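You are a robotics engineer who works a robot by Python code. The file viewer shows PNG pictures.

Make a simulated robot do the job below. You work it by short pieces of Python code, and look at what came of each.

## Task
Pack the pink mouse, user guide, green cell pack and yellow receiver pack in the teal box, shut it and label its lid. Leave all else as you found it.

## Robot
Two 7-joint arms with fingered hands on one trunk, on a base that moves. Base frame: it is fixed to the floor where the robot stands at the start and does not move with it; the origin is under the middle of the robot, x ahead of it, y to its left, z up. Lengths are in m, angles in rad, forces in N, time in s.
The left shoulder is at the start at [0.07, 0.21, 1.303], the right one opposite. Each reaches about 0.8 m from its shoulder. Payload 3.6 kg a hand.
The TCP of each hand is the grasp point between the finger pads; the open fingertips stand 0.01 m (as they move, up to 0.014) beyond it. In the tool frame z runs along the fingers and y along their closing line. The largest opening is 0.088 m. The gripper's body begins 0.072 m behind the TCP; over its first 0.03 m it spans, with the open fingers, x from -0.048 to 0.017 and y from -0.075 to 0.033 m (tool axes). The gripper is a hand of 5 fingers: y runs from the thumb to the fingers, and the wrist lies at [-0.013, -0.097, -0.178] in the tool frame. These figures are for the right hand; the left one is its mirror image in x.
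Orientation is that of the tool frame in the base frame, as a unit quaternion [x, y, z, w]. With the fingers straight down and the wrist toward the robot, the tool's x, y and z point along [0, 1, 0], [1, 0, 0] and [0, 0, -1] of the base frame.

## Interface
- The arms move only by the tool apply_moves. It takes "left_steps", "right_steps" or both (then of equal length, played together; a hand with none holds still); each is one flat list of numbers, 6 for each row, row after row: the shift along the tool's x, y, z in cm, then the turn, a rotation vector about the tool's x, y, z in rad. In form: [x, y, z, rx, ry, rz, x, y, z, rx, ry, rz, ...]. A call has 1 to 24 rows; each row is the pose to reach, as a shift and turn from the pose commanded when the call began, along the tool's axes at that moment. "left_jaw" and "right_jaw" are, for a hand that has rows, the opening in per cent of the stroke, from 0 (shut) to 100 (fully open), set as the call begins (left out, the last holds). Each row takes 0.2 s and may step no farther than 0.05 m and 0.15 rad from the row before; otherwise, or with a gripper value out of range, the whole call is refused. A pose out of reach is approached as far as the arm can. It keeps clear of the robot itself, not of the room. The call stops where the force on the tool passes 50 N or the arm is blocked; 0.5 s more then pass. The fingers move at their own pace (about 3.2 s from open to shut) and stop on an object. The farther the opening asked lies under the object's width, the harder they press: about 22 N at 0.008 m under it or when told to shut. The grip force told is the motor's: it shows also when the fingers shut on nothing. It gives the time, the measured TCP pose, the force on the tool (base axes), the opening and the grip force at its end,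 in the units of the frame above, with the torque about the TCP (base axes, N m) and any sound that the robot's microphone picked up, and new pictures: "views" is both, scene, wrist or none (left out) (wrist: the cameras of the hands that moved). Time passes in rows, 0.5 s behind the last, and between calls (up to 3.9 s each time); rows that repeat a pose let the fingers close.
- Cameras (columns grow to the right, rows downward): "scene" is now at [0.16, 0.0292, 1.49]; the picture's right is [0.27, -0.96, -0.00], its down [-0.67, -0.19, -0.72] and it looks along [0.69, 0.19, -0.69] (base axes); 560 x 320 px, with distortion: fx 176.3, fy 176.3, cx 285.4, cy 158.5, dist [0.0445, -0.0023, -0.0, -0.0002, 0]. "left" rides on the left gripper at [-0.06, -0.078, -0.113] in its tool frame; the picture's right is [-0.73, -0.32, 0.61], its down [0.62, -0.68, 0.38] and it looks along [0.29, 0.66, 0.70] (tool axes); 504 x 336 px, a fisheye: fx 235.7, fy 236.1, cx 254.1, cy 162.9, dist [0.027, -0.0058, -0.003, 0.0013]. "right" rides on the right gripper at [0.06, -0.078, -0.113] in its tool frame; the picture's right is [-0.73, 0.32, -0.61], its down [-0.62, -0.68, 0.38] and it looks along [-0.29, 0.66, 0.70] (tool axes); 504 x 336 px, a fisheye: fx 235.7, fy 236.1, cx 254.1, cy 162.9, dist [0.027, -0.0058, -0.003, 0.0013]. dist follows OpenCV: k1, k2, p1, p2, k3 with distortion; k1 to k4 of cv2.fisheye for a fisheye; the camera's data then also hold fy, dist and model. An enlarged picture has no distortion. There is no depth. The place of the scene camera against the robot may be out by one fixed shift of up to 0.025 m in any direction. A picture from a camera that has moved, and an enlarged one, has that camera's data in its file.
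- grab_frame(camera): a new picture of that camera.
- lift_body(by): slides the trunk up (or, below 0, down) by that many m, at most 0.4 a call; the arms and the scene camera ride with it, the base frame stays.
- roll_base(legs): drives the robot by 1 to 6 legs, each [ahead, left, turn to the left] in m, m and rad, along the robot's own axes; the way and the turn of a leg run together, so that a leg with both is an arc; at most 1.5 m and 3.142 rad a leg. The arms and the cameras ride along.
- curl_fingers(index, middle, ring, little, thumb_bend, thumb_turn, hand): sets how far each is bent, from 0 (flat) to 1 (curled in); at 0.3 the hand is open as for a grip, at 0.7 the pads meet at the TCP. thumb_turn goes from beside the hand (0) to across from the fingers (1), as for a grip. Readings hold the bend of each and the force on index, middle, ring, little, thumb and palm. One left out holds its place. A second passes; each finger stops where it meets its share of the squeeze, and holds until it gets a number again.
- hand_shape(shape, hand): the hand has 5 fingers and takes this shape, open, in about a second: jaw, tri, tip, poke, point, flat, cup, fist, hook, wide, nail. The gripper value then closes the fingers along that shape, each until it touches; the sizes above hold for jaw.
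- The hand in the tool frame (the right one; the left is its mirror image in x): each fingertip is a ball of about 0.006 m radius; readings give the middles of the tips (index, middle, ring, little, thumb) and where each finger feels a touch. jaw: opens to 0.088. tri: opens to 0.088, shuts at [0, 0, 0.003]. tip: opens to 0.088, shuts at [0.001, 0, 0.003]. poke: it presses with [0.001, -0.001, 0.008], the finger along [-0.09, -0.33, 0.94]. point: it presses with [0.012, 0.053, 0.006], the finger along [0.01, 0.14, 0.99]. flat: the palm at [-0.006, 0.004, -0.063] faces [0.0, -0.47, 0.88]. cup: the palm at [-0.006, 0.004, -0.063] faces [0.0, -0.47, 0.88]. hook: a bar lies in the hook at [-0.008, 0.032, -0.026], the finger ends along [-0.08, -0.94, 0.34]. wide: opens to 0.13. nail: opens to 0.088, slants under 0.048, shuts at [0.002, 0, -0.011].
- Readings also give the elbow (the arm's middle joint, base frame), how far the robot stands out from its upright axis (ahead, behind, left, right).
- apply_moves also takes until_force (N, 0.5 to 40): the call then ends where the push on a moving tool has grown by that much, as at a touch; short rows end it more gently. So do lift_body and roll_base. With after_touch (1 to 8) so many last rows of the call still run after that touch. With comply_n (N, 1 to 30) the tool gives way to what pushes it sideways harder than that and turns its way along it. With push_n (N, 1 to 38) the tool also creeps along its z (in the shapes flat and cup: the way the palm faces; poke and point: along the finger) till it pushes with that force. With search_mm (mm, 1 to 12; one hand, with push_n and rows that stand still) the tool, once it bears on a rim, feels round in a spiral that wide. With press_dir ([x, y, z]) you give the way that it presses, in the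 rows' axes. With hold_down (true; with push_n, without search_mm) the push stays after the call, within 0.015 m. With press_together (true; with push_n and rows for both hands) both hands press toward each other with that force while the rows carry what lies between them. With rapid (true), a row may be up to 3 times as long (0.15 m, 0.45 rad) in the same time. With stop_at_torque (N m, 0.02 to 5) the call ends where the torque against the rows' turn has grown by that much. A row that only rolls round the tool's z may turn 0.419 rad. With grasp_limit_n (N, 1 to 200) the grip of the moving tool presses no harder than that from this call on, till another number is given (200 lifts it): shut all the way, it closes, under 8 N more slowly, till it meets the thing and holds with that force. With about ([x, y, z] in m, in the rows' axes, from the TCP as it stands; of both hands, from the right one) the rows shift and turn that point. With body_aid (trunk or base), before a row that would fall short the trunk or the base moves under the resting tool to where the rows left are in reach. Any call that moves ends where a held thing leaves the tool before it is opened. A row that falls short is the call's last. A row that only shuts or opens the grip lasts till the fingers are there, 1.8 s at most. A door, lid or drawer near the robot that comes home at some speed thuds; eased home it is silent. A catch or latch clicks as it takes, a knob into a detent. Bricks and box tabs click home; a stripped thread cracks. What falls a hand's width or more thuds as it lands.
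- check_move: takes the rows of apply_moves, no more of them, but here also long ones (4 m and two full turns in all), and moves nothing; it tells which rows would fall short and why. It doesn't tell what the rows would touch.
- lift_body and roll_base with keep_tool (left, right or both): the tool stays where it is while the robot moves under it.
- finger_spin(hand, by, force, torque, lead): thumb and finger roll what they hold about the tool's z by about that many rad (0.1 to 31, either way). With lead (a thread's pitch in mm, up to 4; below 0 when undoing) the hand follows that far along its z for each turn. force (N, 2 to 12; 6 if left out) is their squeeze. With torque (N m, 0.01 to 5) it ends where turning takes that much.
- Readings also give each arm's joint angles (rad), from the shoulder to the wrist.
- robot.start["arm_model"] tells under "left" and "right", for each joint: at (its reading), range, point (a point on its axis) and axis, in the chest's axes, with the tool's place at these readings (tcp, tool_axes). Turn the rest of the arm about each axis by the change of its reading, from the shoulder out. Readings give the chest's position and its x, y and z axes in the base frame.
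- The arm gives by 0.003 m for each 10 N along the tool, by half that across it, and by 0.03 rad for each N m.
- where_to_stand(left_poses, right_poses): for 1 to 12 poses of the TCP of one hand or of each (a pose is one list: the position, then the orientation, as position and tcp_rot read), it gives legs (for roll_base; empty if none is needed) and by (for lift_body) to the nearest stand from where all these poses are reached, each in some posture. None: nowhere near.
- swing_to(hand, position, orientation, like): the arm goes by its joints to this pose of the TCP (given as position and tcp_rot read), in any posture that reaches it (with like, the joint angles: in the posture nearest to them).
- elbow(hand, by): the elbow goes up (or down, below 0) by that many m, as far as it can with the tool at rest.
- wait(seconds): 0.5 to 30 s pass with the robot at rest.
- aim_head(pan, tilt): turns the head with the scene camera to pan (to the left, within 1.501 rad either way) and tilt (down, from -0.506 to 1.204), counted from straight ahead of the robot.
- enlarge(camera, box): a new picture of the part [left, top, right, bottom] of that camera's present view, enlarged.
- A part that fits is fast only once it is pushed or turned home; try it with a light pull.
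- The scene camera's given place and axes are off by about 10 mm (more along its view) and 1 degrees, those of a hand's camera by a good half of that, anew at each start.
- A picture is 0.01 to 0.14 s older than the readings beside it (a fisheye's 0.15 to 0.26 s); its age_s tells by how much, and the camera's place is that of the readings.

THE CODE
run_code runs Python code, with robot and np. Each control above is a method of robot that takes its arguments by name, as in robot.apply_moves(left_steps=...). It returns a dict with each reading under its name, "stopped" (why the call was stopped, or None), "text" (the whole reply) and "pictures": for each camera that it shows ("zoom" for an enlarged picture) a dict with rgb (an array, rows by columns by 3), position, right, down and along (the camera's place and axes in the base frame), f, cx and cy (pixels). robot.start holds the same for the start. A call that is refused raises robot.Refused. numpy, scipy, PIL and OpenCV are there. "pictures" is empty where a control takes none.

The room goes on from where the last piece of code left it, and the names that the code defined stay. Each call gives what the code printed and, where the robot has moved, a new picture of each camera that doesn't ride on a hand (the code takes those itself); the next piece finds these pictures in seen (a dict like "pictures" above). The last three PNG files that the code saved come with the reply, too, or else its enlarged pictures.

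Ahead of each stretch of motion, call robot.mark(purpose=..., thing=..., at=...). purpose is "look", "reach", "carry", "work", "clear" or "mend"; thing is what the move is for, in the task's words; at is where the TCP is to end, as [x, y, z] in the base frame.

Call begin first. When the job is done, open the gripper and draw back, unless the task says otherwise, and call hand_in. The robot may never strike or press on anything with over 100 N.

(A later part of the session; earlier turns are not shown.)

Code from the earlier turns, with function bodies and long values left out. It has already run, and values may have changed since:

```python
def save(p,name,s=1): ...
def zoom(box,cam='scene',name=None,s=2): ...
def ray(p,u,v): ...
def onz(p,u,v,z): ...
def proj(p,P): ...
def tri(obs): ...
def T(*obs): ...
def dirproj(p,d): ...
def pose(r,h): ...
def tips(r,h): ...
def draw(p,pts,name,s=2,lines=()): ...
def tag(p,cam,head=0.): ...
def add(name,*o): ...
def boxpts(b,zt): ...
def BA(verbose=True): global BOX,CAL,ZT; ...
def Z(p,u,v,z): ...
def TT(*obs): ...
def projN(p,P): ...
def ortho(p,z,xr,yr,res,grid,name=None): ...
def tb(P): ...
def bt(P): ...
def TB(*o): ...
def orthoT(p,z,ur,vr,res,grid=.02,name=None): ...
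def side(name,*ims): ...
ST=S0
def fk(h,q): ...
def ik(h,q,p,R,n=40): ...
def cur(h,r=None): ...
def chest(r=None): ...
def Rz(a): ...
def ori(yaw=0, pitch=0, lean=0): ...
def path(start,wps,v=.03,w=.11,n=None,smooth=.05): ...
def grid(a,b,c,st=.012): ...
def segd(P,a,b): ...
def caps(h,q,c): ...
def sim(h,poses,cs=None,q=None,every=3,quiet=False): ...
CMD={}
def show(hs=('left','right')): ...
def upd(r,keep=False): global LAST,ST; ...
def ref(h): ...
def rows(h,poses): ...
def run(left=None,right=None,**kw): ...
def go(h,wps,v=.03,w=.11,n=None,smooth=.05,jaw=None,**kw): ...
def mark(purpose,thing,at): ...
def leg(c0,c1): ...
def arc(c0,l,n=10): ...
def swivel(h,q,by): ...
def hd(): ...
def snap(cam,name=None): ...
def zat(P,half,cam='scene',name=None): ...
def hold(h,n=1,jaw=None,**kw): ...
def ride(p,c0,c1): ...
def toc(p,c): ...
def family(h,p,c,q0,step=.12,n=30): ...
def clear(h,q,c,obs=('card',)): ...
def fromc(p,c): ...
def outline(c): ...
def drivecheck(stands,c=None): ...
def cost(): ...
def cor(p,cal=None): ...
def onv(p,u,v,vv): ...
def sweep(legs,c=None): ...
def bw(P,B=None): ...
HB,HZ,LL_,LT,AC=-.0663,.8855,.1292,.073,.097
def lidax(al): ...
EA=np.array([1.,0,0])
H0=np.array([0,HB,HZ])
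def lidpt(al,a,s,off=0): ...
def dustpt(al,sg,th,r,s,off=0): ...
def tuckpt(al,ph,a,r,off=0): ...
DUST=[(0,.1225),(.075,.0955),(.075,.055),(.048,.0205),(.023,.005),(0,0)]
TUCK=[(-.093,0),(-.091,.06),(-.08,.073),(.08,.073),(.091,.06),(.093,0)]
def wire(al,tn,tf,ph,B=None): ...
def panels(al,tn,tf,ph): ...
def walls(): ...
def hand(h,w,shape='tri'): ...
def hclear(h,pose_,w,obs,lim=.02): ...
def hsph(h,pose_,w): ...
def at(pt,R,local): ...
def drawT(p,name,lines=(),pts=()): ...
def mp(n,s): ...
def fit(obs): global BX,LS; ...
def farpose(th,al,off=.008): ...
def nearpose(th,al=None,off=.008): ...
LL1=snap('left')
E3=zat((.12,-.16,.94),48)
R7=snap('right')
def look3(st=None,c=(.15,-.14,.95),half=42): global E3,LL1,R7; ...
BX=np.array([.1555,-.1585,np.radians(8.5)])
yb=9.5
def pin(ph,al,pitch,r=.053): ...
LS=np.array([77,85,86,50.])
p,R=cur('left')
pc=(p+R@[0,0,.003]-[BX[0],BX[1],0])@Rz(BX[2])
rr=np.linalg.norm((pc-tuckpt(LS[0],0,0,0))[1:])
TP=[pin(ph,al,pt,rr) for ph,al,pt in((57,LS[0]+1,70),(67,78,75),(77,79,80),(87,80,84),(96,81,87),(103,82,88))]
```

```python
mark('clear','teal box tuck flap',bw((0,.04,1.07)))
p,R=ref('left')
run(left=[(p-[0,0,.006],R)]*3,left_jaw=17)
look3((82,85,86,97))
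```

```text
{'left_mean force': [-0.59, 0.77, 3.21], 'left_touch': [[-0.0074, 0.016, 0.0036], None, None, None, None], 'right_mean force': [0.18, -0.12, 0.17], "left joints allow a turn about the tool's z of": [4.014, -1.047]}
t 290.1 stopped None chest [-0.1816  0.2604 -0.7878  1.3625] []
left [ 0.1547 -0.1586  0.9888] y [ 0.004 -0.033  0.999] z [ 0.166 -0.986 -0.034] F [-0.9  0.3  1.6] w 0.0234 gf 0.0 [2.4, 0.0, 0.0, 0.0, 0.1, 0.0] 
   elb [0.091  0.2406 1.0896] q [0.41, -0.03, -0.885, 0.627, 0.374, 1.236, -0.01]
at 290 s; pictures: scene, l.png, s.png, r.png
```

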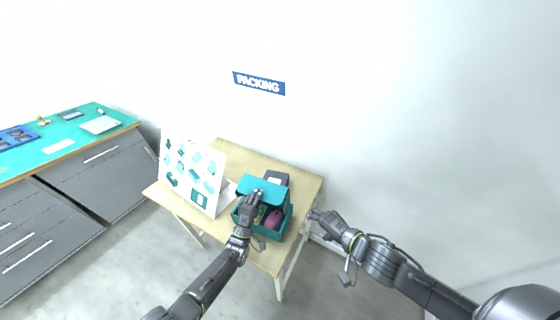

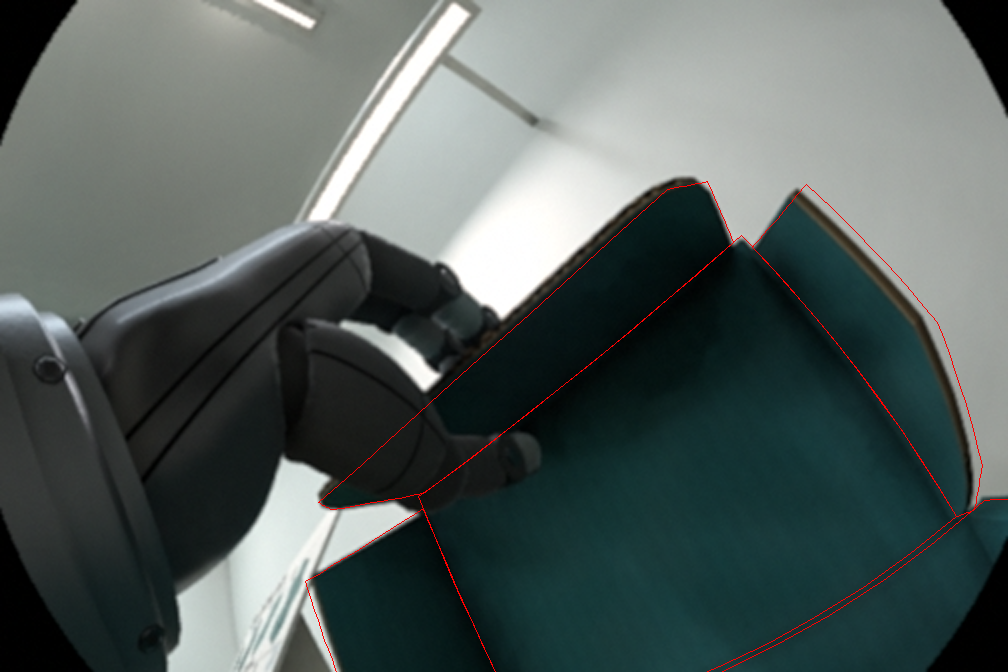

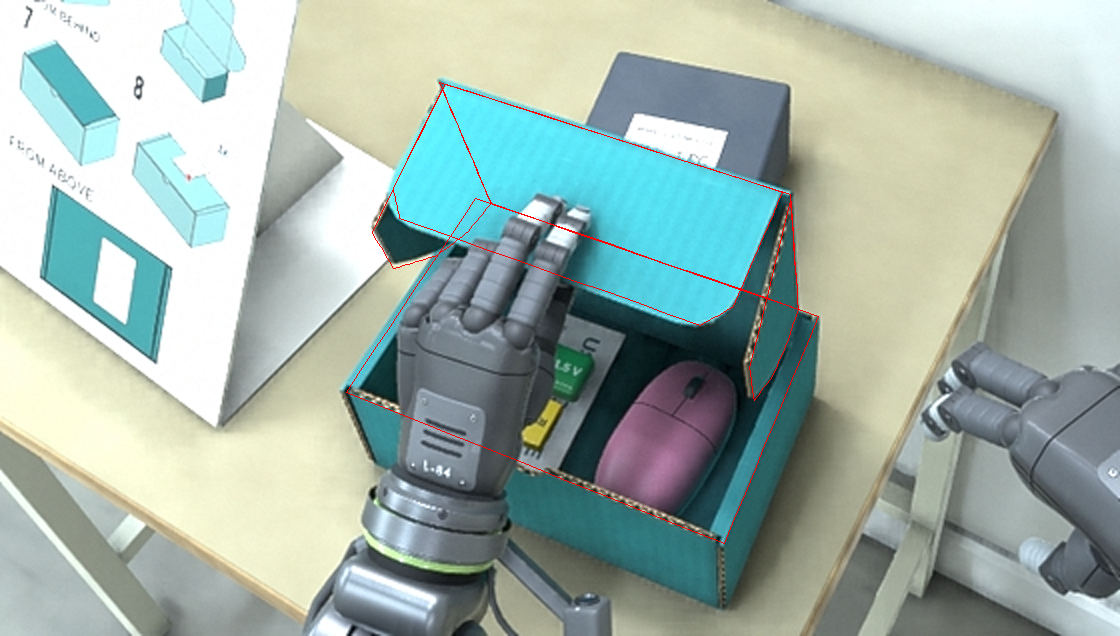

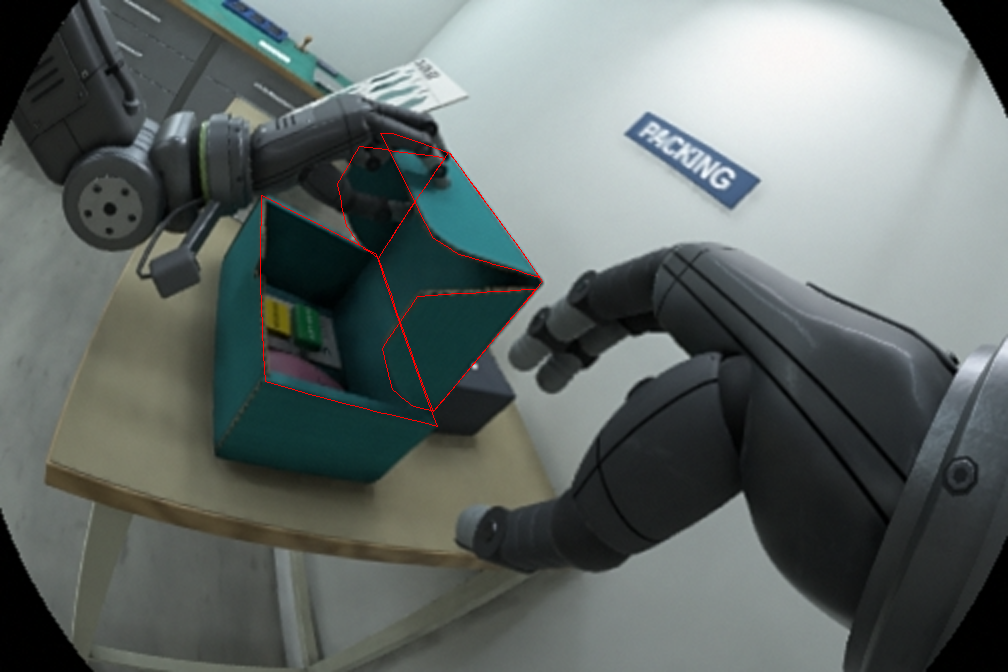

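```python
show()
print(BX,LS)
```

```text
t 290.1 stopped None chest [-0.1816  0.2604 -0.7878  1.3625] []
left [ 0.1547 -0.1586  0.9888] y [ 0.004 -0.033  0.999] z [ 0.166 -0.986 -0.034] F [-0.9  0.3  1.6] w 0.0234 gf 0.0 [2.4, 0.0, 0.0, 0.0, 0.1, 0.0] 
   elb [0.091  0.2406 1.0896] q [0.41, -0.03, -0.885, 0.627, 0.374, 1.236, -0.01]
right [-0.075  -0.1355  1.0032] y [ 0.797 -0.383  0.467] z [ 0.423 -0.196 -0.884] F [0.1 0.7 0.2] w 0.0499 gf 0.1 [0.1, 0.0, 0.0, 0.1, 0.0, 0.0] 
   elb [-0.5131 -0.0084  1.1725] q [-0.658, 0.785, -0.14, 2.34, -0.112, -0.415, 0.677]
[ 0.1548 -0.1613  0.1164] [74.6756 86.7802 86.     47.6687]
at 290 s; pictures: none, as the robot has not moved
```

```python
print(H0,EA,LL_,LT,AC,DUST,TUCK)
look3((82,87,86,97))
```

```text
[ 0.     -0.0663  0.8855] [1. 0. 0.] 0.1292 0.073 0.097 [(0, 0.1225), (0.075, 0.0955), (0.075, 0.055), (0.048, 0.0205), (0.023, 0.005), (0, 0)] [(-0.093, 0), (-0.091, 0.06), (-0.08, 0.073), (0.08, 0.073), (0.091, 0.06), (0.093, 0)]
at 291 s; pictures: l.png, s.png, r.png
```

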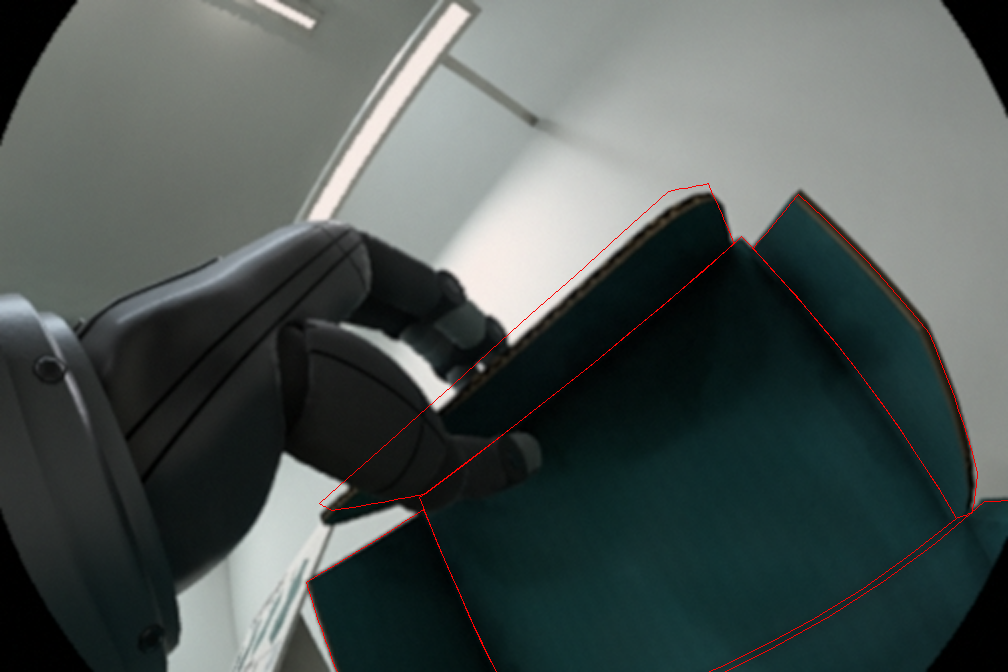

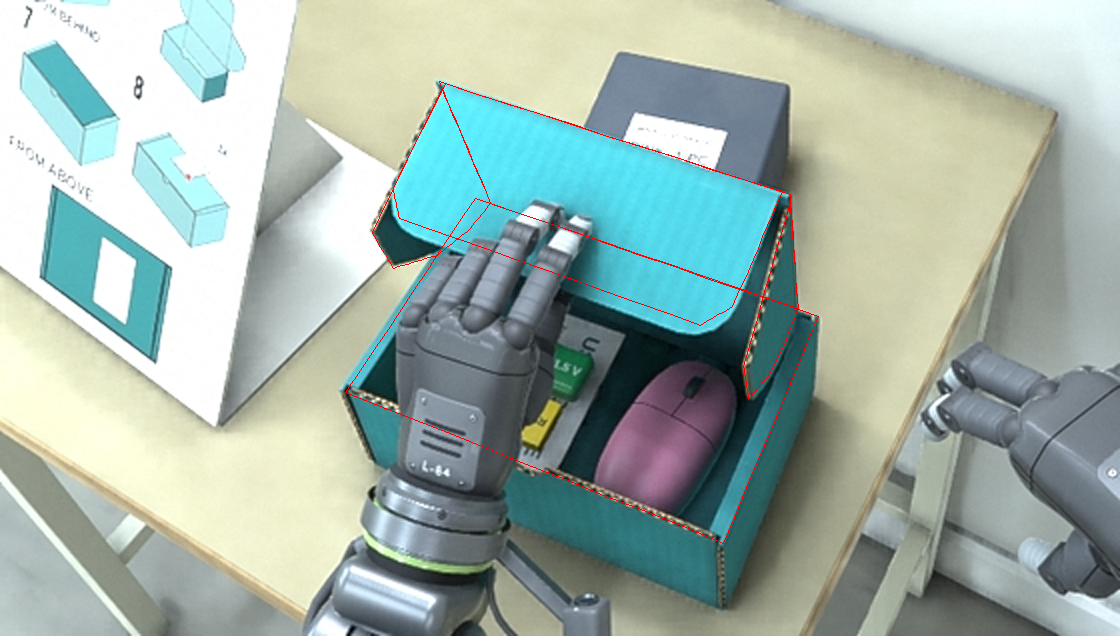

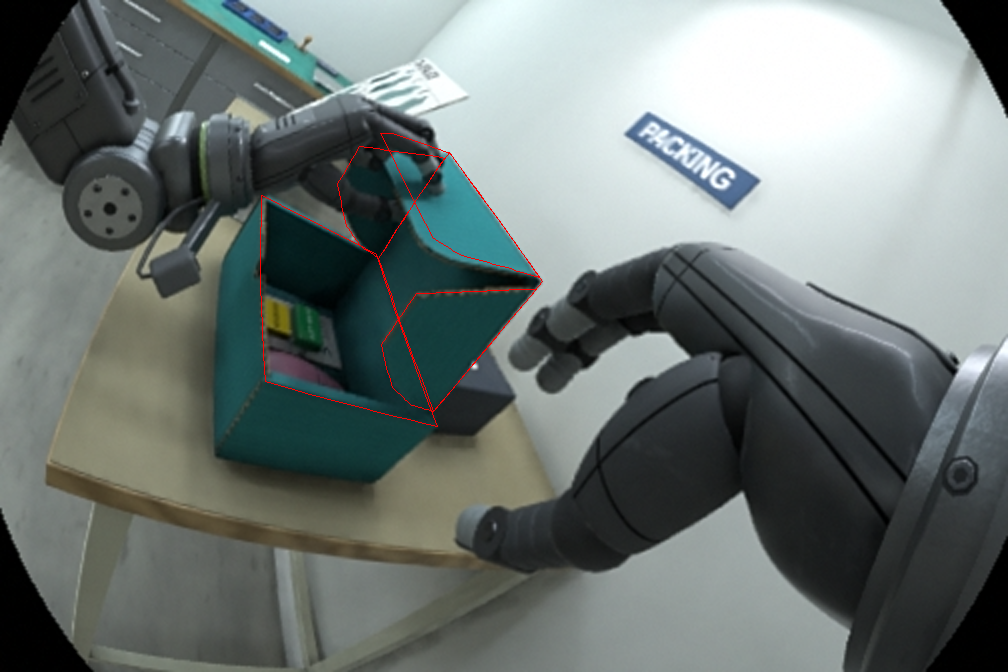

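```python
fit([(E3,'lf',441,83),(E3,'ln',790,195),(E3,'nft',723,543),(E3,'fft',345,390),(E3,'nbt',818,317),(E3,'nfb',722,607),(E3,'f1',373,231),(E3,'n1',746,364),(E3,'n2',750,396),
     (R7,'ln',541,281),(R7,'nft',266,381),(R7,'fft',264,198),(R7,'nbt',437,426),(R7,'nfb',216,455),(R7,'nbb',373,483),(R7,'n1',416,295),
     (LL1,'ln',741,238),(LL1,'n1',800,192),(LL1,'n2',930,325),(LL1,'f1',307,581)])
def wb(P): return (np.array(P)-[BX[0],BX[1],0])@Rz(BX[2])
T=wb(tb(tips(ST,'left')));print(T)
print({k:ST[k] for k in ST if k.startswith('left_') and 'joint' not in k})
al=LS[0];cr=lidpt(al,0,LL_)
for t in T[:2]:
    d=t[1:]-cr[1:];D=np.hypot(*d);ang=np.degrees(np.arctan2(d[1],d[0]));print('D',D,'phi',al-(ang-np.degrees(np.arcsin(.0075/D))))
for p,n in((LL1,'l.png'),(E3,'s.png'),(R7,'r.png')):drawT(p,n,wire(LS[0],LS[1],LS[2],103))
```

```text
box [ 0.1552 -0.1615] yaw 6.5 al,tn,tf,ph [82.3 85.9 86.4 47.7] res [1.3 0.7 0.3 0.1 0.4 1.2 0.4 0.5 0.7 0.6 0.4 1.2 0.1 0.7 0.5 0.5 0.3 0.4
 1.2 0.3]
[[-0.0069 -0.0013  1.0087]
 [ 0.0082 -0.0004  1.0105]
 [ 0.0182  0.0527  0.9843]
 [ 0.0277  0.0598  0.9835]
 [-0.0008  0.0014  0.9742]]
{'left_position': [0.5463, 0.0463, 0.9888], 'left_tcp_rot': [0.687, 0.212, 0.206, 0.664], 'left_contact_force': [-1.0, -0.1, 1.6], 'left_ft_torque': [-0.04, -0.01, -0.01], 'left_grip_width': 0.0234, 'left_gripper_force': 0.0, 'left_shape': 'tri', 'left_bend': [0.57, 0.56, 0.97, 0.99, 0.63, 1.0], 'left_finger forces': [2.4, 0.0, 0.0, 0.0, 0.1, 0.0], 'left_fingertips': [[-0.007, 0.02, 0.0032], [0.0082, 0.0218, 0.0031], [0.021, -0.0062, -0.0485], [0.0308, -0.0072, -0.055], [-0.0008, -0.0145, 0.002]], 'left_elbow': [0.3208, 0.3818, 1.0896], 'left_mean force': [-0.59, 0.77, 3.21], 'left_touch': [[-0.0074, 0.016, 0.0036], None, None, None, None]}
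D 0.04794190492174203 phi 97.10187795077378
D 0.04864525479511789 phi 94.7292078340595
at 291 s; pictures: l.png, s.png, r.png
```

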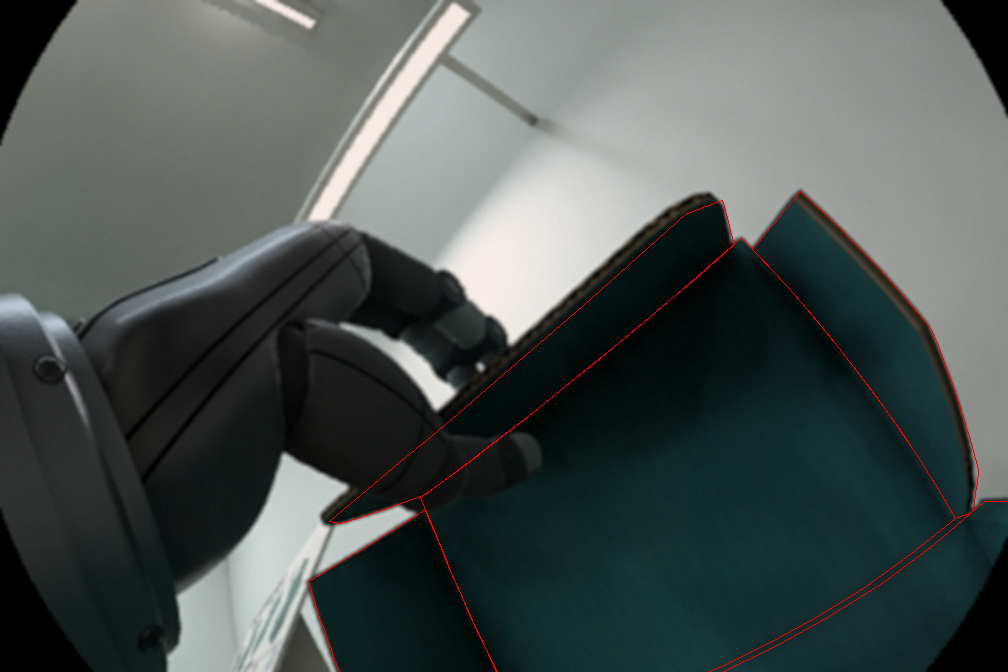

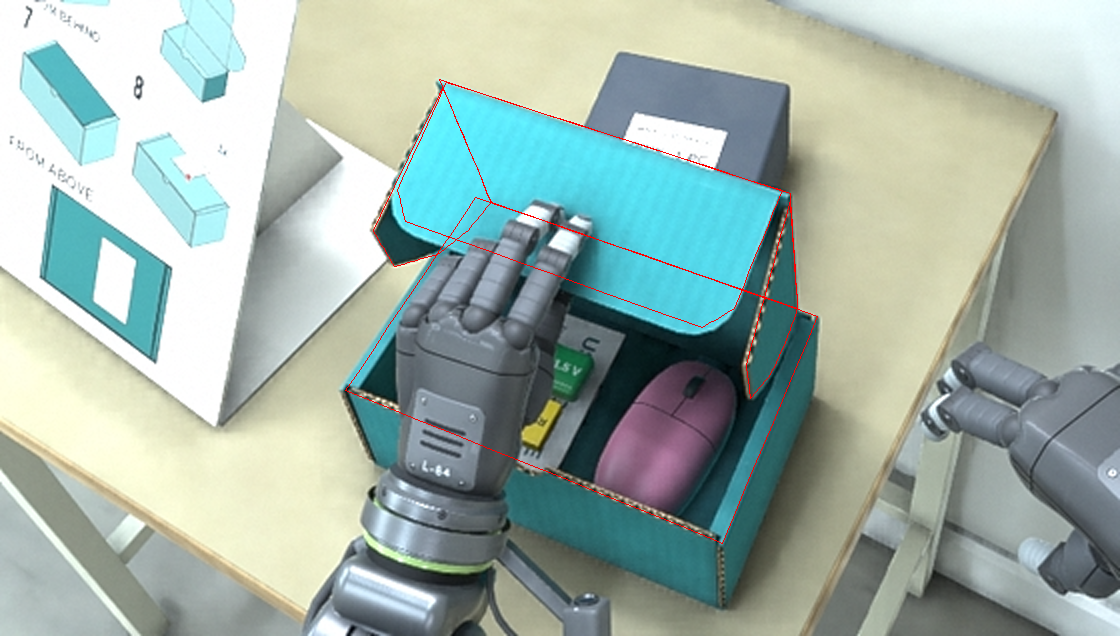

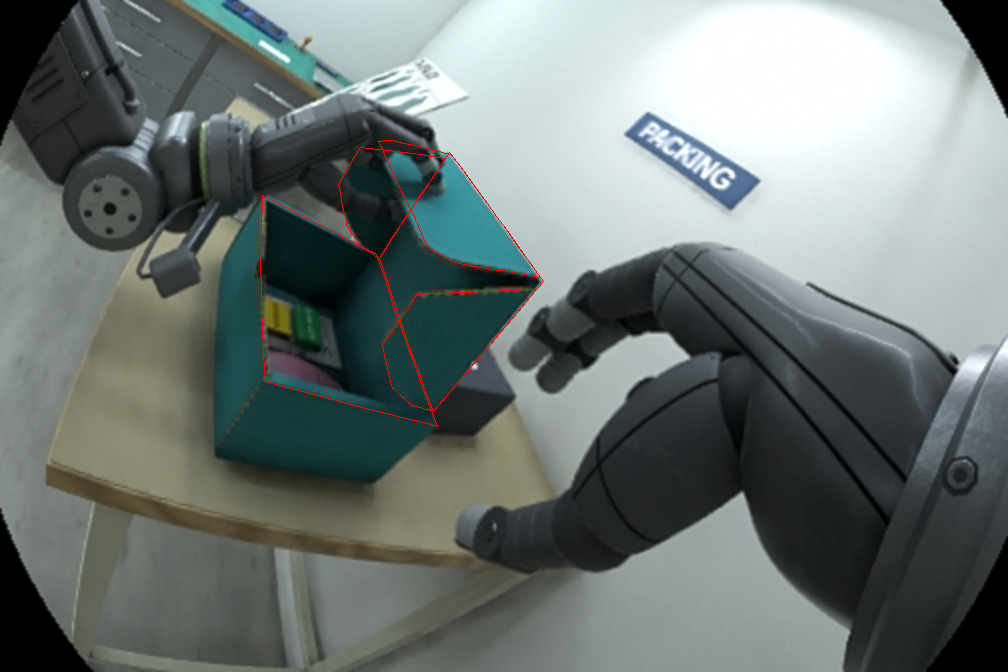

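```python
LT=.076;TUCK=[(-0.093, 0), (-0.091, 0.063), (-0.08, 0.076), (0.08, 0.076), (0.091, 0.063), (0.093, 0)];LS[3]=102
yw=np.degrees(BX[2])
IL=np.array([-0.007,0.02,0.0032])
def LP(al,ph,pitch,r=.048,off=.0115): return at(bw(tuckpt(al,ph,-.007,r,off)),ori(279.5,pitch),IL)
def RP(al,R,s=.114,a=0,off=.0085,loc=(.0075,.006,.003)): return at(bw(lidpt(al,a,s,off)),R,loc)
print(LP(82.3,102,88)[0],cur('left')[0],ref('left')[0])
for al,ph in((40,106),(36,107),(34,108),(33,109),(32,109),(30,109),(25,105)):print(al,ph,tuckpt(al,ph,0,LT,.0015))
als=np.linspace(82.3,28,12)
Ls=[LP(a,np.interp(a,[33,50,82],[109,102,102]),np.interp(a,[40,82],[55,88])) for a in als]
sim('left',Ls,every=2)
for a,P in zip(als,Ls):
    th=wb(P[0]+P[1]@np.array([0,-.05,.001]));print(round(a),wb(P[0]),'thumb',th)
for R in (ori(0,20),ori(yw,5),ori(345,28)):
    P0=RP(82.3,R)
    pp=path(ref('right'),[((0.0,-.235,1.03),None),(P0[0]+[-.03,-.025,.012],R),P0])+[RP(a,R) for a in np.linspace(82,0,12)]
    print();sim('right',pp,every=4)
    for a,P in list(zip(als,Ls))[::3]:
        print(round(a),hclear('right',RP(a,R),0,{**panels(a,86,86,104),'L':hsph('left',P,.028)}))
```

```text
[ 0.1545 -0.1572  0.9883] [ 0.1547 -0.1586  0.9888] [ 0.1533 -0.1579  0.9888]
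40 106 [0.     0.065  0.8997]
36 107 [0.     0.0644 0.8901]
34 108 [0.     0.0632 0.8851]
33 109 [0.     0.0619 0.8825]
32 109 [0.     0.0618 0.8803]
30 109 [0.     0.0616 0.8758]
25 105 [0.     0.0655 0.8655]
0 [ 0.154 -0.157  0.988] err0.000 q [ 0.41 -0.03 -0.88  0.62  0.38  1.24 -0.  ] elb [0.09 0.24 1.09] {}
2 [ 0.152 -0.135  0.976] err0.000 q [ 0.28  0.12 -0.87  0.95  0.4   0.98 -0.07] elb [0.1  0.3  1.07] {}
4 [ 0.149 -0.115  0.96 ] err0.000 q [ 0.2   0.21 -0.85  1.14  0.43  0.78 -0.11] elb [0.1  0.33 1.07] {}
6 [ 0.147 -0.098  0.943] err0.000 q [ 0.13  0.26 -0.83  1.27  0.46  0.6  -0.15] elb [0.1  0.36 1.07] {}
8 [ 0.146 -0.087  0.921] err0.000 q [ 0.09  0.29 -0.8   1.34  0.48  0.44 -0.19] elb [0.1  0.38 1.07] {}
10 [ 0.145 -0.083  0.897] err0.000 q [ 0.1   0.28 -0.82  1.26  0.48  0.47 -0.17] elb [0.1  0.37 1.07] {}
11 [ 0.145 -0.081  0.886] err0.000 q [ 0.11  0.27 -0.84  1.2   0.47  0.51 -0.16] elb [0.1  0.37 1.07] {}
82 [-0.0002  0.0043  0.9883] thumb [-0.0003  0.0051  0.9383]
77 [-0.0003  0.0159  0.9824] thumb [-0.0005  0.0198  0.9326]
72 [-0.0004  0.027   0.9758] thumb [-0.0007  0.0342  0.9263]
67 [-0.0004  0.0373  0.9684] thumb [-0.001   0.0479  0.9196]
63 [-0.0005  0.047   0.9604] thumb [-0.0012  0.0609  0.9124]
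58 [-0.0005  0.0558  0.9518] thumb [-0.0015  0.0729  0.9048]
53 [-0.0006  0.0638  0.9426] thumb [-0.0017  0.084   0.8969]
48 [-0.0007  0.0702  0.9323] thumb [-0.0019  0.0935  0.8881]
43 [-0.0007  0.0749  0.9212] thumb [-0.0021  0.1012  0.8786]
38 [-0.0008  0.078   0.9095] thumb [-0.0022  0.1058  0.868 ]
33 [-0.0008  0.0793  0.8974] thumb [-0.0022  0.1071  0.8559]
28 [-0.0008  0.0811  0.886 ] thumb [-0.0022  0.1089  0.8445]

0 [-0.068 -0.145  1.006] err0.000 q [-0.61  0.81 -0.16  2.32 -0.08 -0.43  0.68] elb [-0.51 -0.02  1.17] {}
4 [-0.01  -0.221  1.026] err0.000 q [-0.16  0.92 -0.35  2.14  0.16 -0.51  0.67] elb [-0.45 -0.1   1.17] {}
8 [ 0.082 -0.247  1.018] err0.000 q [ 0.6   0.94 -1.    1.77  0.81 -0.38  0.22] elb [-0.36 -0.19  1.21] {}
12 [ 0.155 -0.228  1.   ] err0.000 q [ 0.89  0.74 -1.3   1.5   1.18 -0.35 -0.1 ] elb [-0.28 -0.21  1.21] {}
16 [ 0.15  -0.185  0.989] err0.000 q [ 0.75  0.72 -1.2   1.63  0.85 -0.41  0.14] elb [-0.29 -0.19  1.19] {}
20 [ 0.145 -0.141  0.95 ] err0.000 q [ 0.58  0.65 -1.13  1.65  0.61 -0.42  0.24] elb [-0.29 -0.16  1.15] {}
24 [ 0.143 -0.122  0.895] err0.000 q [ 0.49  0.56 -1.13  1.51  0.51 -0.31  0.23] elb [-0.28 -0.13  1.13] {}
82 {'lidp': [('itip', 0.003), ('idip', 0.005), ('td', 0.006)], 'tuck': [('idip', 0.005), ('tm', 0.008), ('td', 0.008)]}
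67 {'lidp': [('itip', 0.003), ('ttip', 0.006), ('td', 0.008)], 'tuck': [('idip', 0.01), ('td', 0.01), ('itip', 0.012)]}
53 {'lidp': [('itip', 0.003), ('ttip', 0.004), ('td', 0.009)], 'tuck': [('itip', 0.012), ('td', 0.012), ('idip', 0.014)]}
38 {'lidp': [('ttip', 0.003), ('itip', 0.003), ('td', 0.01)], 'tuck': [('itip', 0.012), ('td', 0.014), ('ttip', 0.017)]}

0 [-0.068 -0.145  1.006] err0.000 q [-0.6   0.81 -0.16  2.32 -0.08 -0.43  0.68] elb [-0.51 -0.02  1.17] {}
4 [-0.008 -0.222  1.026] err0.000 q [-0.15  0.92 -0.36  2.14  0.17 -0.51  0.67] elb [-0.45 -0.1   1.17] {}
8 [ 0.06  -0.244  1.022] err0.000 q [ 0.54  0.96 -0.91  1.86  0.79 -0.55  0.24] elb [-0.37 -0.19  1.21] {}
12 [ 0.131 -0.247  1.011] err0.000 q [ 0.91  0.7  -1.13  1.44  1.33 -0.78 -0.36] elb [-0.26 -0.21  1.22] {}
16 [ 0.155 -0.213  1.   ] err0.000 q [ 0.9   0.62 -1.17  1.45  1.21 -0.76 -0.24] elb [-0.24 -0.2   1.21] {}
20 [ 0.149 -0.161  0.974] err0.000 q [ 0.82  0.62 -1.21  1.58  1.   -0.73 -0.03] elb [-0.25 -0.19  1.19] {}
24 [ 0.145 -0.128  0.926] err0.000 q [ 0.72  0.56 -1.24  1.54  0.86 -0.66  0.03] elb [-0.25 -0.17  1.16] {}
26 [ 0.144 -0.122  0.896] err0.000 q [ 0.69  0.53 -1.25  1.46  0.84 -0.6   0.01] elb [-0.24 -0.16  1.15] {}
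82 {'lidp': [('itip', 0.003), ('idip', 0.004), ('ttip', 0.009)], 'tuck': [('idip', 0.004), ('td', 0.01), ('itip', 0.012)]}
67 {'lidp': [('itip', 0.003), ('ttip', 0.008), ('idip', 0.008)], 'tuck': [('idip', 0.008), ('itip', 0.012), ('td', 0.014)]}
53 {'lidp': [('itip', 0.003), ('ttip', 0.007), ('idip', 0.012)], 'tuck': [('itip', 0.012), ('idip', 0.012), ('td', 0.017)]}
38 {'lidp': [('itip', 0.003), ('ttip', 0.006), ('mtip', 0.012)], 'tuck': [('itip', 0.012), ('idip', 0.016), ('ttip', 0.018)]}

0 [-0.068 -0.144  1.006] err0.000 q [-0.61  0.81 -0.16  2.32 -0.08 -0.43  0.68] elb [-0.51 -0.02  1.17] {}
4 [-0.01  -0.22   1.026] err0.000 q [-0.16  0.92 -0.35  2.14  0.16 -0.51  0.67] elb [-0.45 -0.1   1.17] {}
8 [ 0.081 -0.246  1.018] err0.000 q [ 0.31  0.82 -0.69  1.85  0.39 -0.46  0.48] elb [-0.37 -0.15  1.16] {}
12 [ 0.153 -0.226  0.999] err0.000 q [ 0.47  0.62 -0.83  1.64  0.4  -0.44  0.39] elb [-0.3  -0.15  1.14] {}
16 [ 0.149 -0.183  0.988] err0.000 q [ 0.34  0.56 -0.77  1.73  0.25 -0.5   0.43] elb [-0.31 -0.12  1.12] {}
20 [ 0.144 -0.139  0.949] err0.000 q [ 0.2   0.46 -0.74  1.72  0.07 -0.47  0.45] elb [-0.31 -0.08  1.09] {}
24 [ 0.141 -0.12   0.894] err0.000 q [ 0.13  0.36 -0.72  1.56 -0.04 -0.32  0.44] elb [-0.31 -0.04  1.07] {}
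82 {'lidp': [('tm', -0.004), ('td', -0.002), ('itip', 0.003)], 'tuck': [('tm', -0.004), ('td', 0.004), ('idip', 0.006)]}
67 {'lidp': [('td', -0.001), ('tm', 0.0), ('ttip', 0.002)], 'tuck': [('tm', 0.0), ('td', 0.004), ('idip', 0.01)]}
53 {'lidp': [('td', 0.001), ('ttip', 0.001), ('itip', 0.003)], 'tuck': [('tm', 0.005), ('td', 0.005), ('itip', 0.012)]}
38 {'lidp': [('ttip', -0.0), ('td', 0.002), ('itip', 0.003)], 'tuck': [('td', 0.006), ('tm', 0.009), ('itip', 0.012)]}
at 291 s; pictures: none, as the robot has not moved
```

```python
print(ST['right_fingertips'])
ft=np.array(ST['right_fingertips']);RL=(ft[0]+ft[4])/2
RR=ori(yw-6,1)
def RQ(al,s=.114,off=.0085): return RP(al,RR,s=s,a=-.004,off=off,loc=RL)
P0=RQ(82.3,off=.012)
pp=path(ref('right'),[((-.012,-.238,1.035),ori(348,16)),(P0[0]+[-.03,-.028,.016],RR),P0])
obs={**panels(82.3,86,86,102),'L':hsph('left',cur('left'),.028)}
for P in pp[::2]+pp[-1:]:print(P[0],hclear('right',P,.05,obs,.012))
sim('right',pp+[RQ(a) for a in np.linspace(82,0,12)],every=6)
```

```text
[[0.0069, 0.0313, 0.0044], [-0.0062, 0.0304, 0.0032], [-0.022, -0.0065, -0.0464], [-0.0309, -0.0075, -0.0528], [-0.0007, -0.0315, 0.0019]]
[-0.0689 -0.1455  1.0063] {}
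[-0.0433 -0.1871  1.0192] {}
[-0.0151 -0.2288  1.0317] {}
[ 0.0316 -0.2435  1.0301] {}
[ 0.0839 -0.25    1.0242] {}
[ 0.1328 -0.2482  1.0156] {}
[ 0.1584 -0.2276  1.0032] {'lidp': [('ttip', 0.005), ('td', 0.006), ('itip', 0.006)], 'tuck': [('td', 0.006), ('idip', 0.007)]}
[ 0.1584 -0.2276  1.0032] {'lidp': [('ttip', 0.005), ('td', 0.006), ('itip', 0.006)], 'tuck': [('td', 0.006), ('idip', 0.007)]}
0 [-0.069 -0.145  1.006] err0.000 q [-0.59  0.85 -0.17  2.32 -0.05 -0.44  0.69] elb [-0.51 -0.03  1.18] {}
6 [ 0.032 -0.243  1.03 ] err0.000 q [ 0.55  1.03 -0.88  1.9   0.97 -0.65  0.11] elb [-0.39 -0.19  1.22] {}
12 [ 0.158 -0.228  1.003] err0.000 q [ 0.86  0.56 -1.04  1.41  1.06 -0.91 -0.13] elb [-0.23 -0.19  1.2 ] {}
18 [ 0.15  -0.156  0.975] err0.000 q [ 0.75  0.55 -1.09  1.6   0.83 -0.9   0.1 ] elb [-0.24 -0.17  1.17] {}
24 [ 0.146 -0.118  0.897] err0.000 q [ 0.62  0.47 -1.15  1.49  0.68 -0.76  0.14] elb [-0.24 -0.14  1.14] {}
at 291 s; pictures: none, as the robot has not moved
```

```python
mark('reach','lid of the teal box',P0[0])
upd(robot.curl_fingers(hand='left',thumb_bend=.3),keep=True)
pp=path(ref('right'),[((-.012,-.238,1.035),ori(348,16)),(P0[0]+[-.03,-.028,.016],RR),P0],n=16)
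run(right=pp);show(['left']);print(ST['left_fingertips'])
look3((82,86,86,102))
```

```text
{'left_mean force': [-0.88, 0.53, 3.2], 'left_touch': [[-0.0076, 0.0095, 0.0056], None, None, None, None], 'right_mean force': [0.1, -0.14, -0.18]}
{'left_touch': [[-0.0071, 0.0092, 0.0052], None, None, None, None], "right joints allow a turn about the tool's z of": [1.047, -1.047]}
t 296.2 stopped None chest [-0.1806  0.2612 -0.7878  1.364 ] []
right [ 0.1616 -0.2252  1.0068] y [1.    0.01  0.015] z [ 0.016 -0.002 -1.   ] F [-0.4 -0.   0. ] w 0.0499 gf 0.1 [0.1, 0.0, 0.0, 0.0, 0.1, 0.0] 
   elb [-0.2253 -0.1876  1.1912] q [0.841, 0.545, -0.998, 1.431, 1.028, -0.944, -0.129]
t 296.2 stopped None chest [-0.1806  0.2612 -0.7878  1.364 ] []
left [ 0.1544 -0.1584  0.9883] y [ 0.004 -0.035  0.999] z [ 0.163 -0.986 -0.035] F [-1.1  0.5  3.5] w 0.0483 gf 1.1 [2.7, 0.1, 0.1, 0.1, 0.1, 0.1] 
   elb [0.0952 0.2432 1.0884] q [0.403, -0.026, -0.885, 0.639, 0.374, 1.23, -0.014]
[[-0.0071, 0.012, 0.0026], [0.008, 0.0138, 0.0033], [0.0213, -0.0059, -0.0466], [0.0315, -0.0074, -0.052], [0.0055, -0.0495, 0.0006]]
at 296 s; pictures: scene, l.png, s.png, r.png
```

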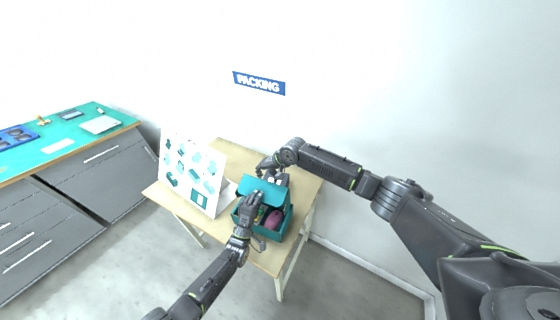

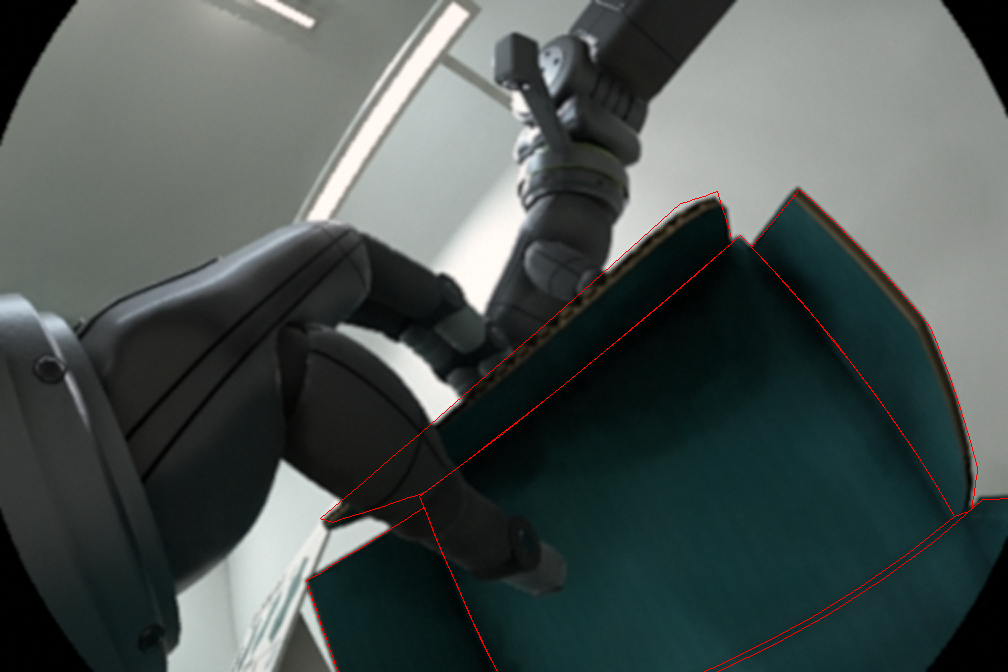

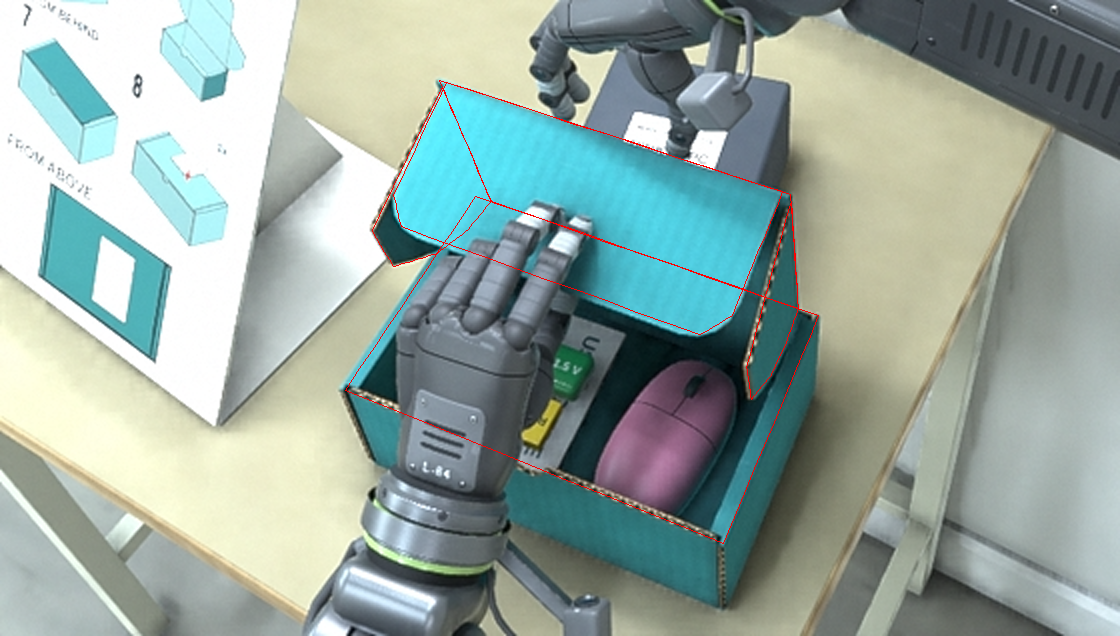

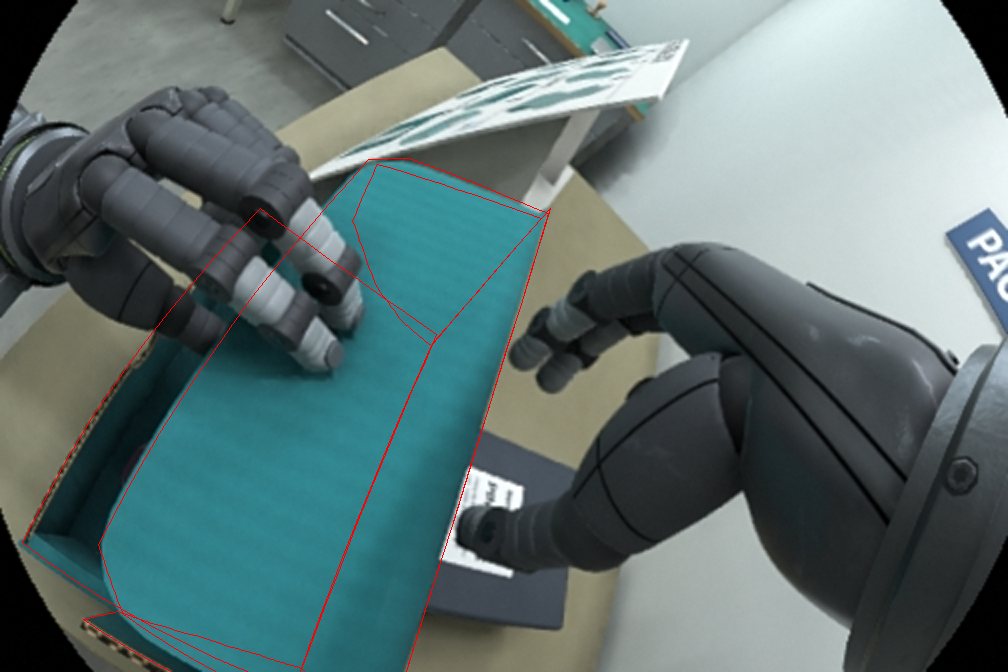

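```python
CMD.clear()
IL=np.array([-0.0071,0.012,0.0026])
def LP(al,ph,pitch,r=.049,off=.005): return at(bw(tuckpt(al,ph,-.007,r,off)),ori(279.5,pitch),IL)
print(LP(82.3,103,88)[0],cur('left')[0])
lp=lambda a:np.interp(a,[40,82.3],[55,88])
als=np.linspace(82.3,56,10)[1:]
Ls=[LP(a,102.5,lp(a)) for a in als];Rs_=[RQ(a,s=np.interp(a,[74,82],[.11,.118])) for a in als]
mark('work','lid of the teal box',RQ(0)[0])
run(left=Ls,right=Rs_,until_force=7);print(ST['left_fingertips'],ST['right_fingertips'])
look3((56,89,89,102.5),c=(.15,-.14,.92))
```

```text
[ 0.1549 -0.1595  0.989 ] [ 0.1544 -0.1584  0.9883]
{'left_touch': [[-0.0108, 0.0123, 0.0099], None, None, None, None], 'right_touch': [[0.0105, 0.032, 0.0091], None, None, None, None], "left joints allow a turn about the tool's z of": [2.618, -1.047], "right joints allow a turn about the tool's z of": [0.873, -1.396]}
t 299.4 stopped None chest [-0.1807  0.2607 -0.7878  1.3633] []
left [ 0.1469 -0.1082  0.9506] y [ 0.061 -0.375  0.925] z [ 0.151 -0.913 -0.38 ] F [-0.2  1.9  3.3] w 0.0473 gf 1.4 [3.0, 0.1, 0.1, 0.1, 0.1, 0.0] 
   elb [0.1031 0.3501 1.0683] q [0.168, 0.246, -0.864, 1.232, 0.485, 0.665, -0.166]
right [ 0.15   -0.1785  0.9815] y [1.    0.01  0.015] z [ 0.016 -0.002 -1.   ] F [ 0.9 -0.3 -0.1] w 0.049 gf 0.0 [0.3, 0.0, 0.0, 0.0, 0.0, 0.1] 
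   elb [-0.2451 -0.1741  1.1718] q [0.744, 0.56, -1.025, 1.576, 0.881, -0.929, 0.019]
[[-0.0062, 0.0106, 0.0032], [0.008, 0.0138, 0.0033], [0.0213, -0.0059, -0.0466], [0.0315, -0.0074, -0.052], [0.0055, -0.0495, 0.0006]] [[0.0077, 0.0306, 0.0031], [-0.0062, 0.0304, 0.0032], [-0.022, -0.0065, -0.0464], [-0.0309, -0.0075, -0.0528], [-0.0007, -0.0315, 0.0019]]
at 299 s; pictures: scene, l.png, s.png, r.png
```

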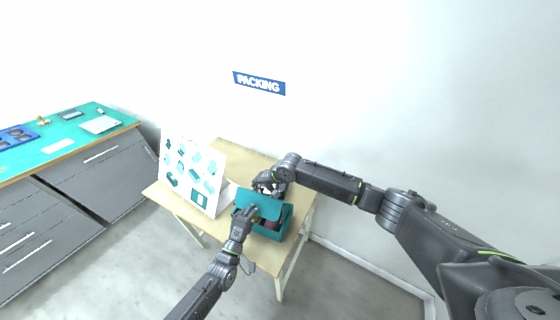

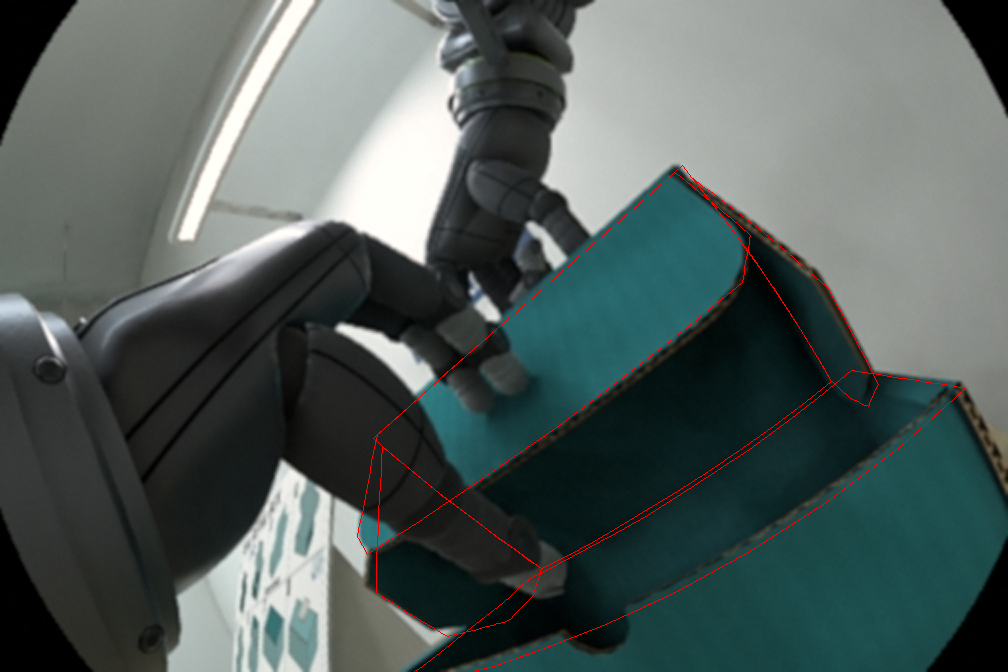

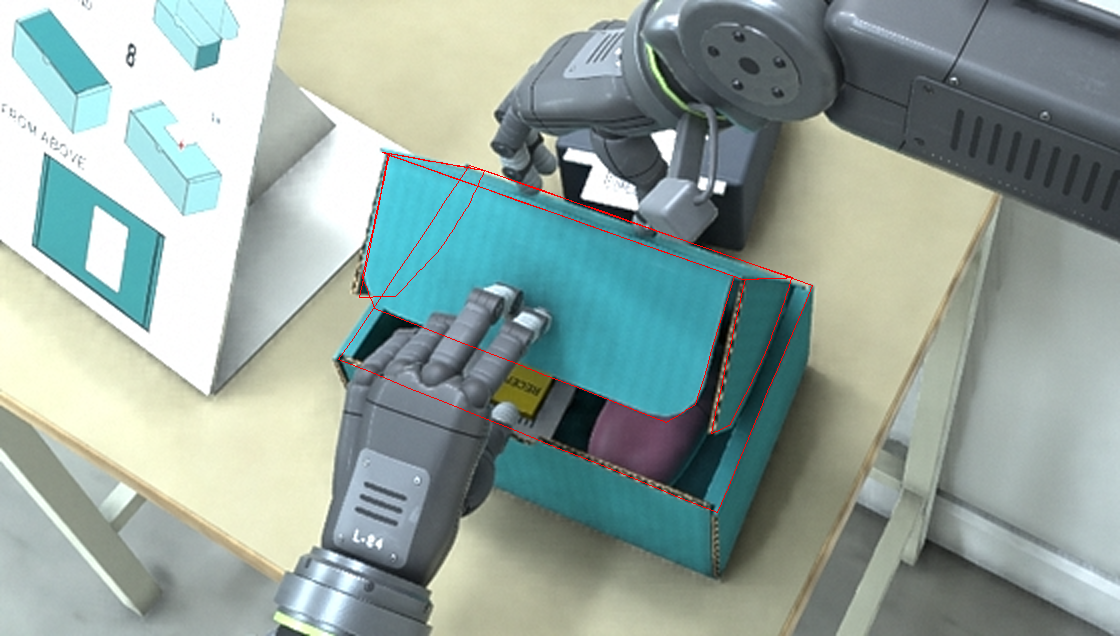

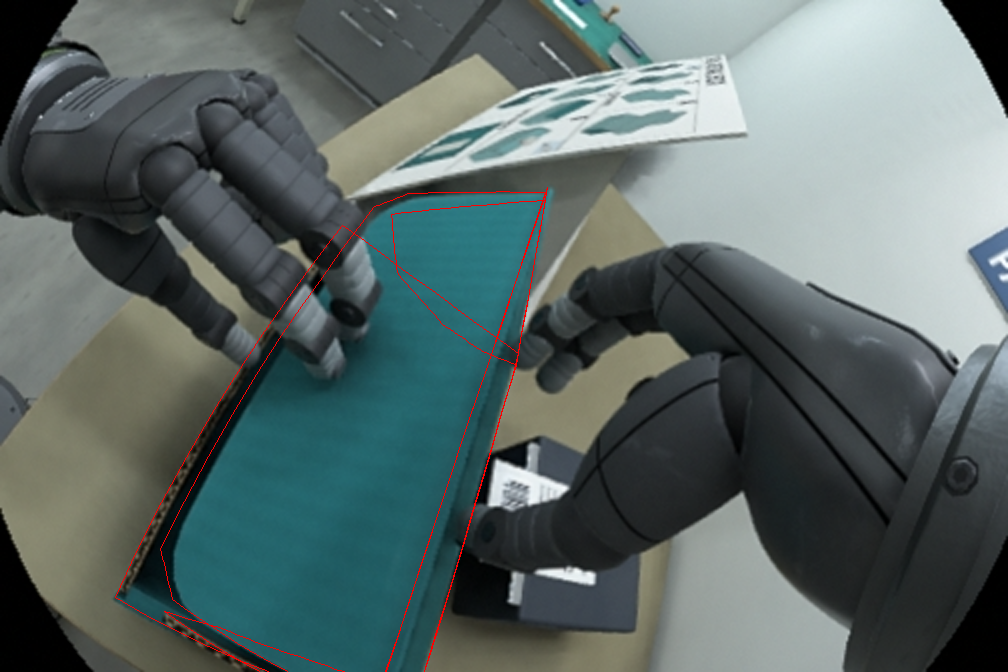

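```python
a=zat(bw((.1,0,.89)),40,'left','a.png');b=zat(bw((.1,.03,.9)),12,'scene','b.png')
fit([(E3,'lf',384,152),(E3,'ln',742,280),(E3,'nft',717,512),(E3,'fft',336,358),(E3,'nbt',813,287),(E3,'nfb',718,577),(E3,'f1',358,265),(E3,'f2',356,292),(E3,'n2',714,432),
     (R7,'nft',116,600),(R7,'lf',551,189),(R7,'n1',166,622),
     (LL1,'ln',679,165),(LL1,'n1',816,272),(LL1,'f1',368,551),(LL1,'f2',369,587),(LL1,'nft',961,381)])
c=zat(bw((-.1,0,.91)),70,'left','c.png')
```

```text
box [ 0.1552 -0.161 ] yaw 6.6 al,tn,tf,ph [ 58.2  88.3  85.  102. ] res [ 2.7  3.8  0.2  1.1  0.9  0.8  8.   9.8  6.7  1.2  2.   1.3  0.2  0.9
 11.3 26.7  2.7]
at 299 s; pictures: a.png, b.png, c.png
```

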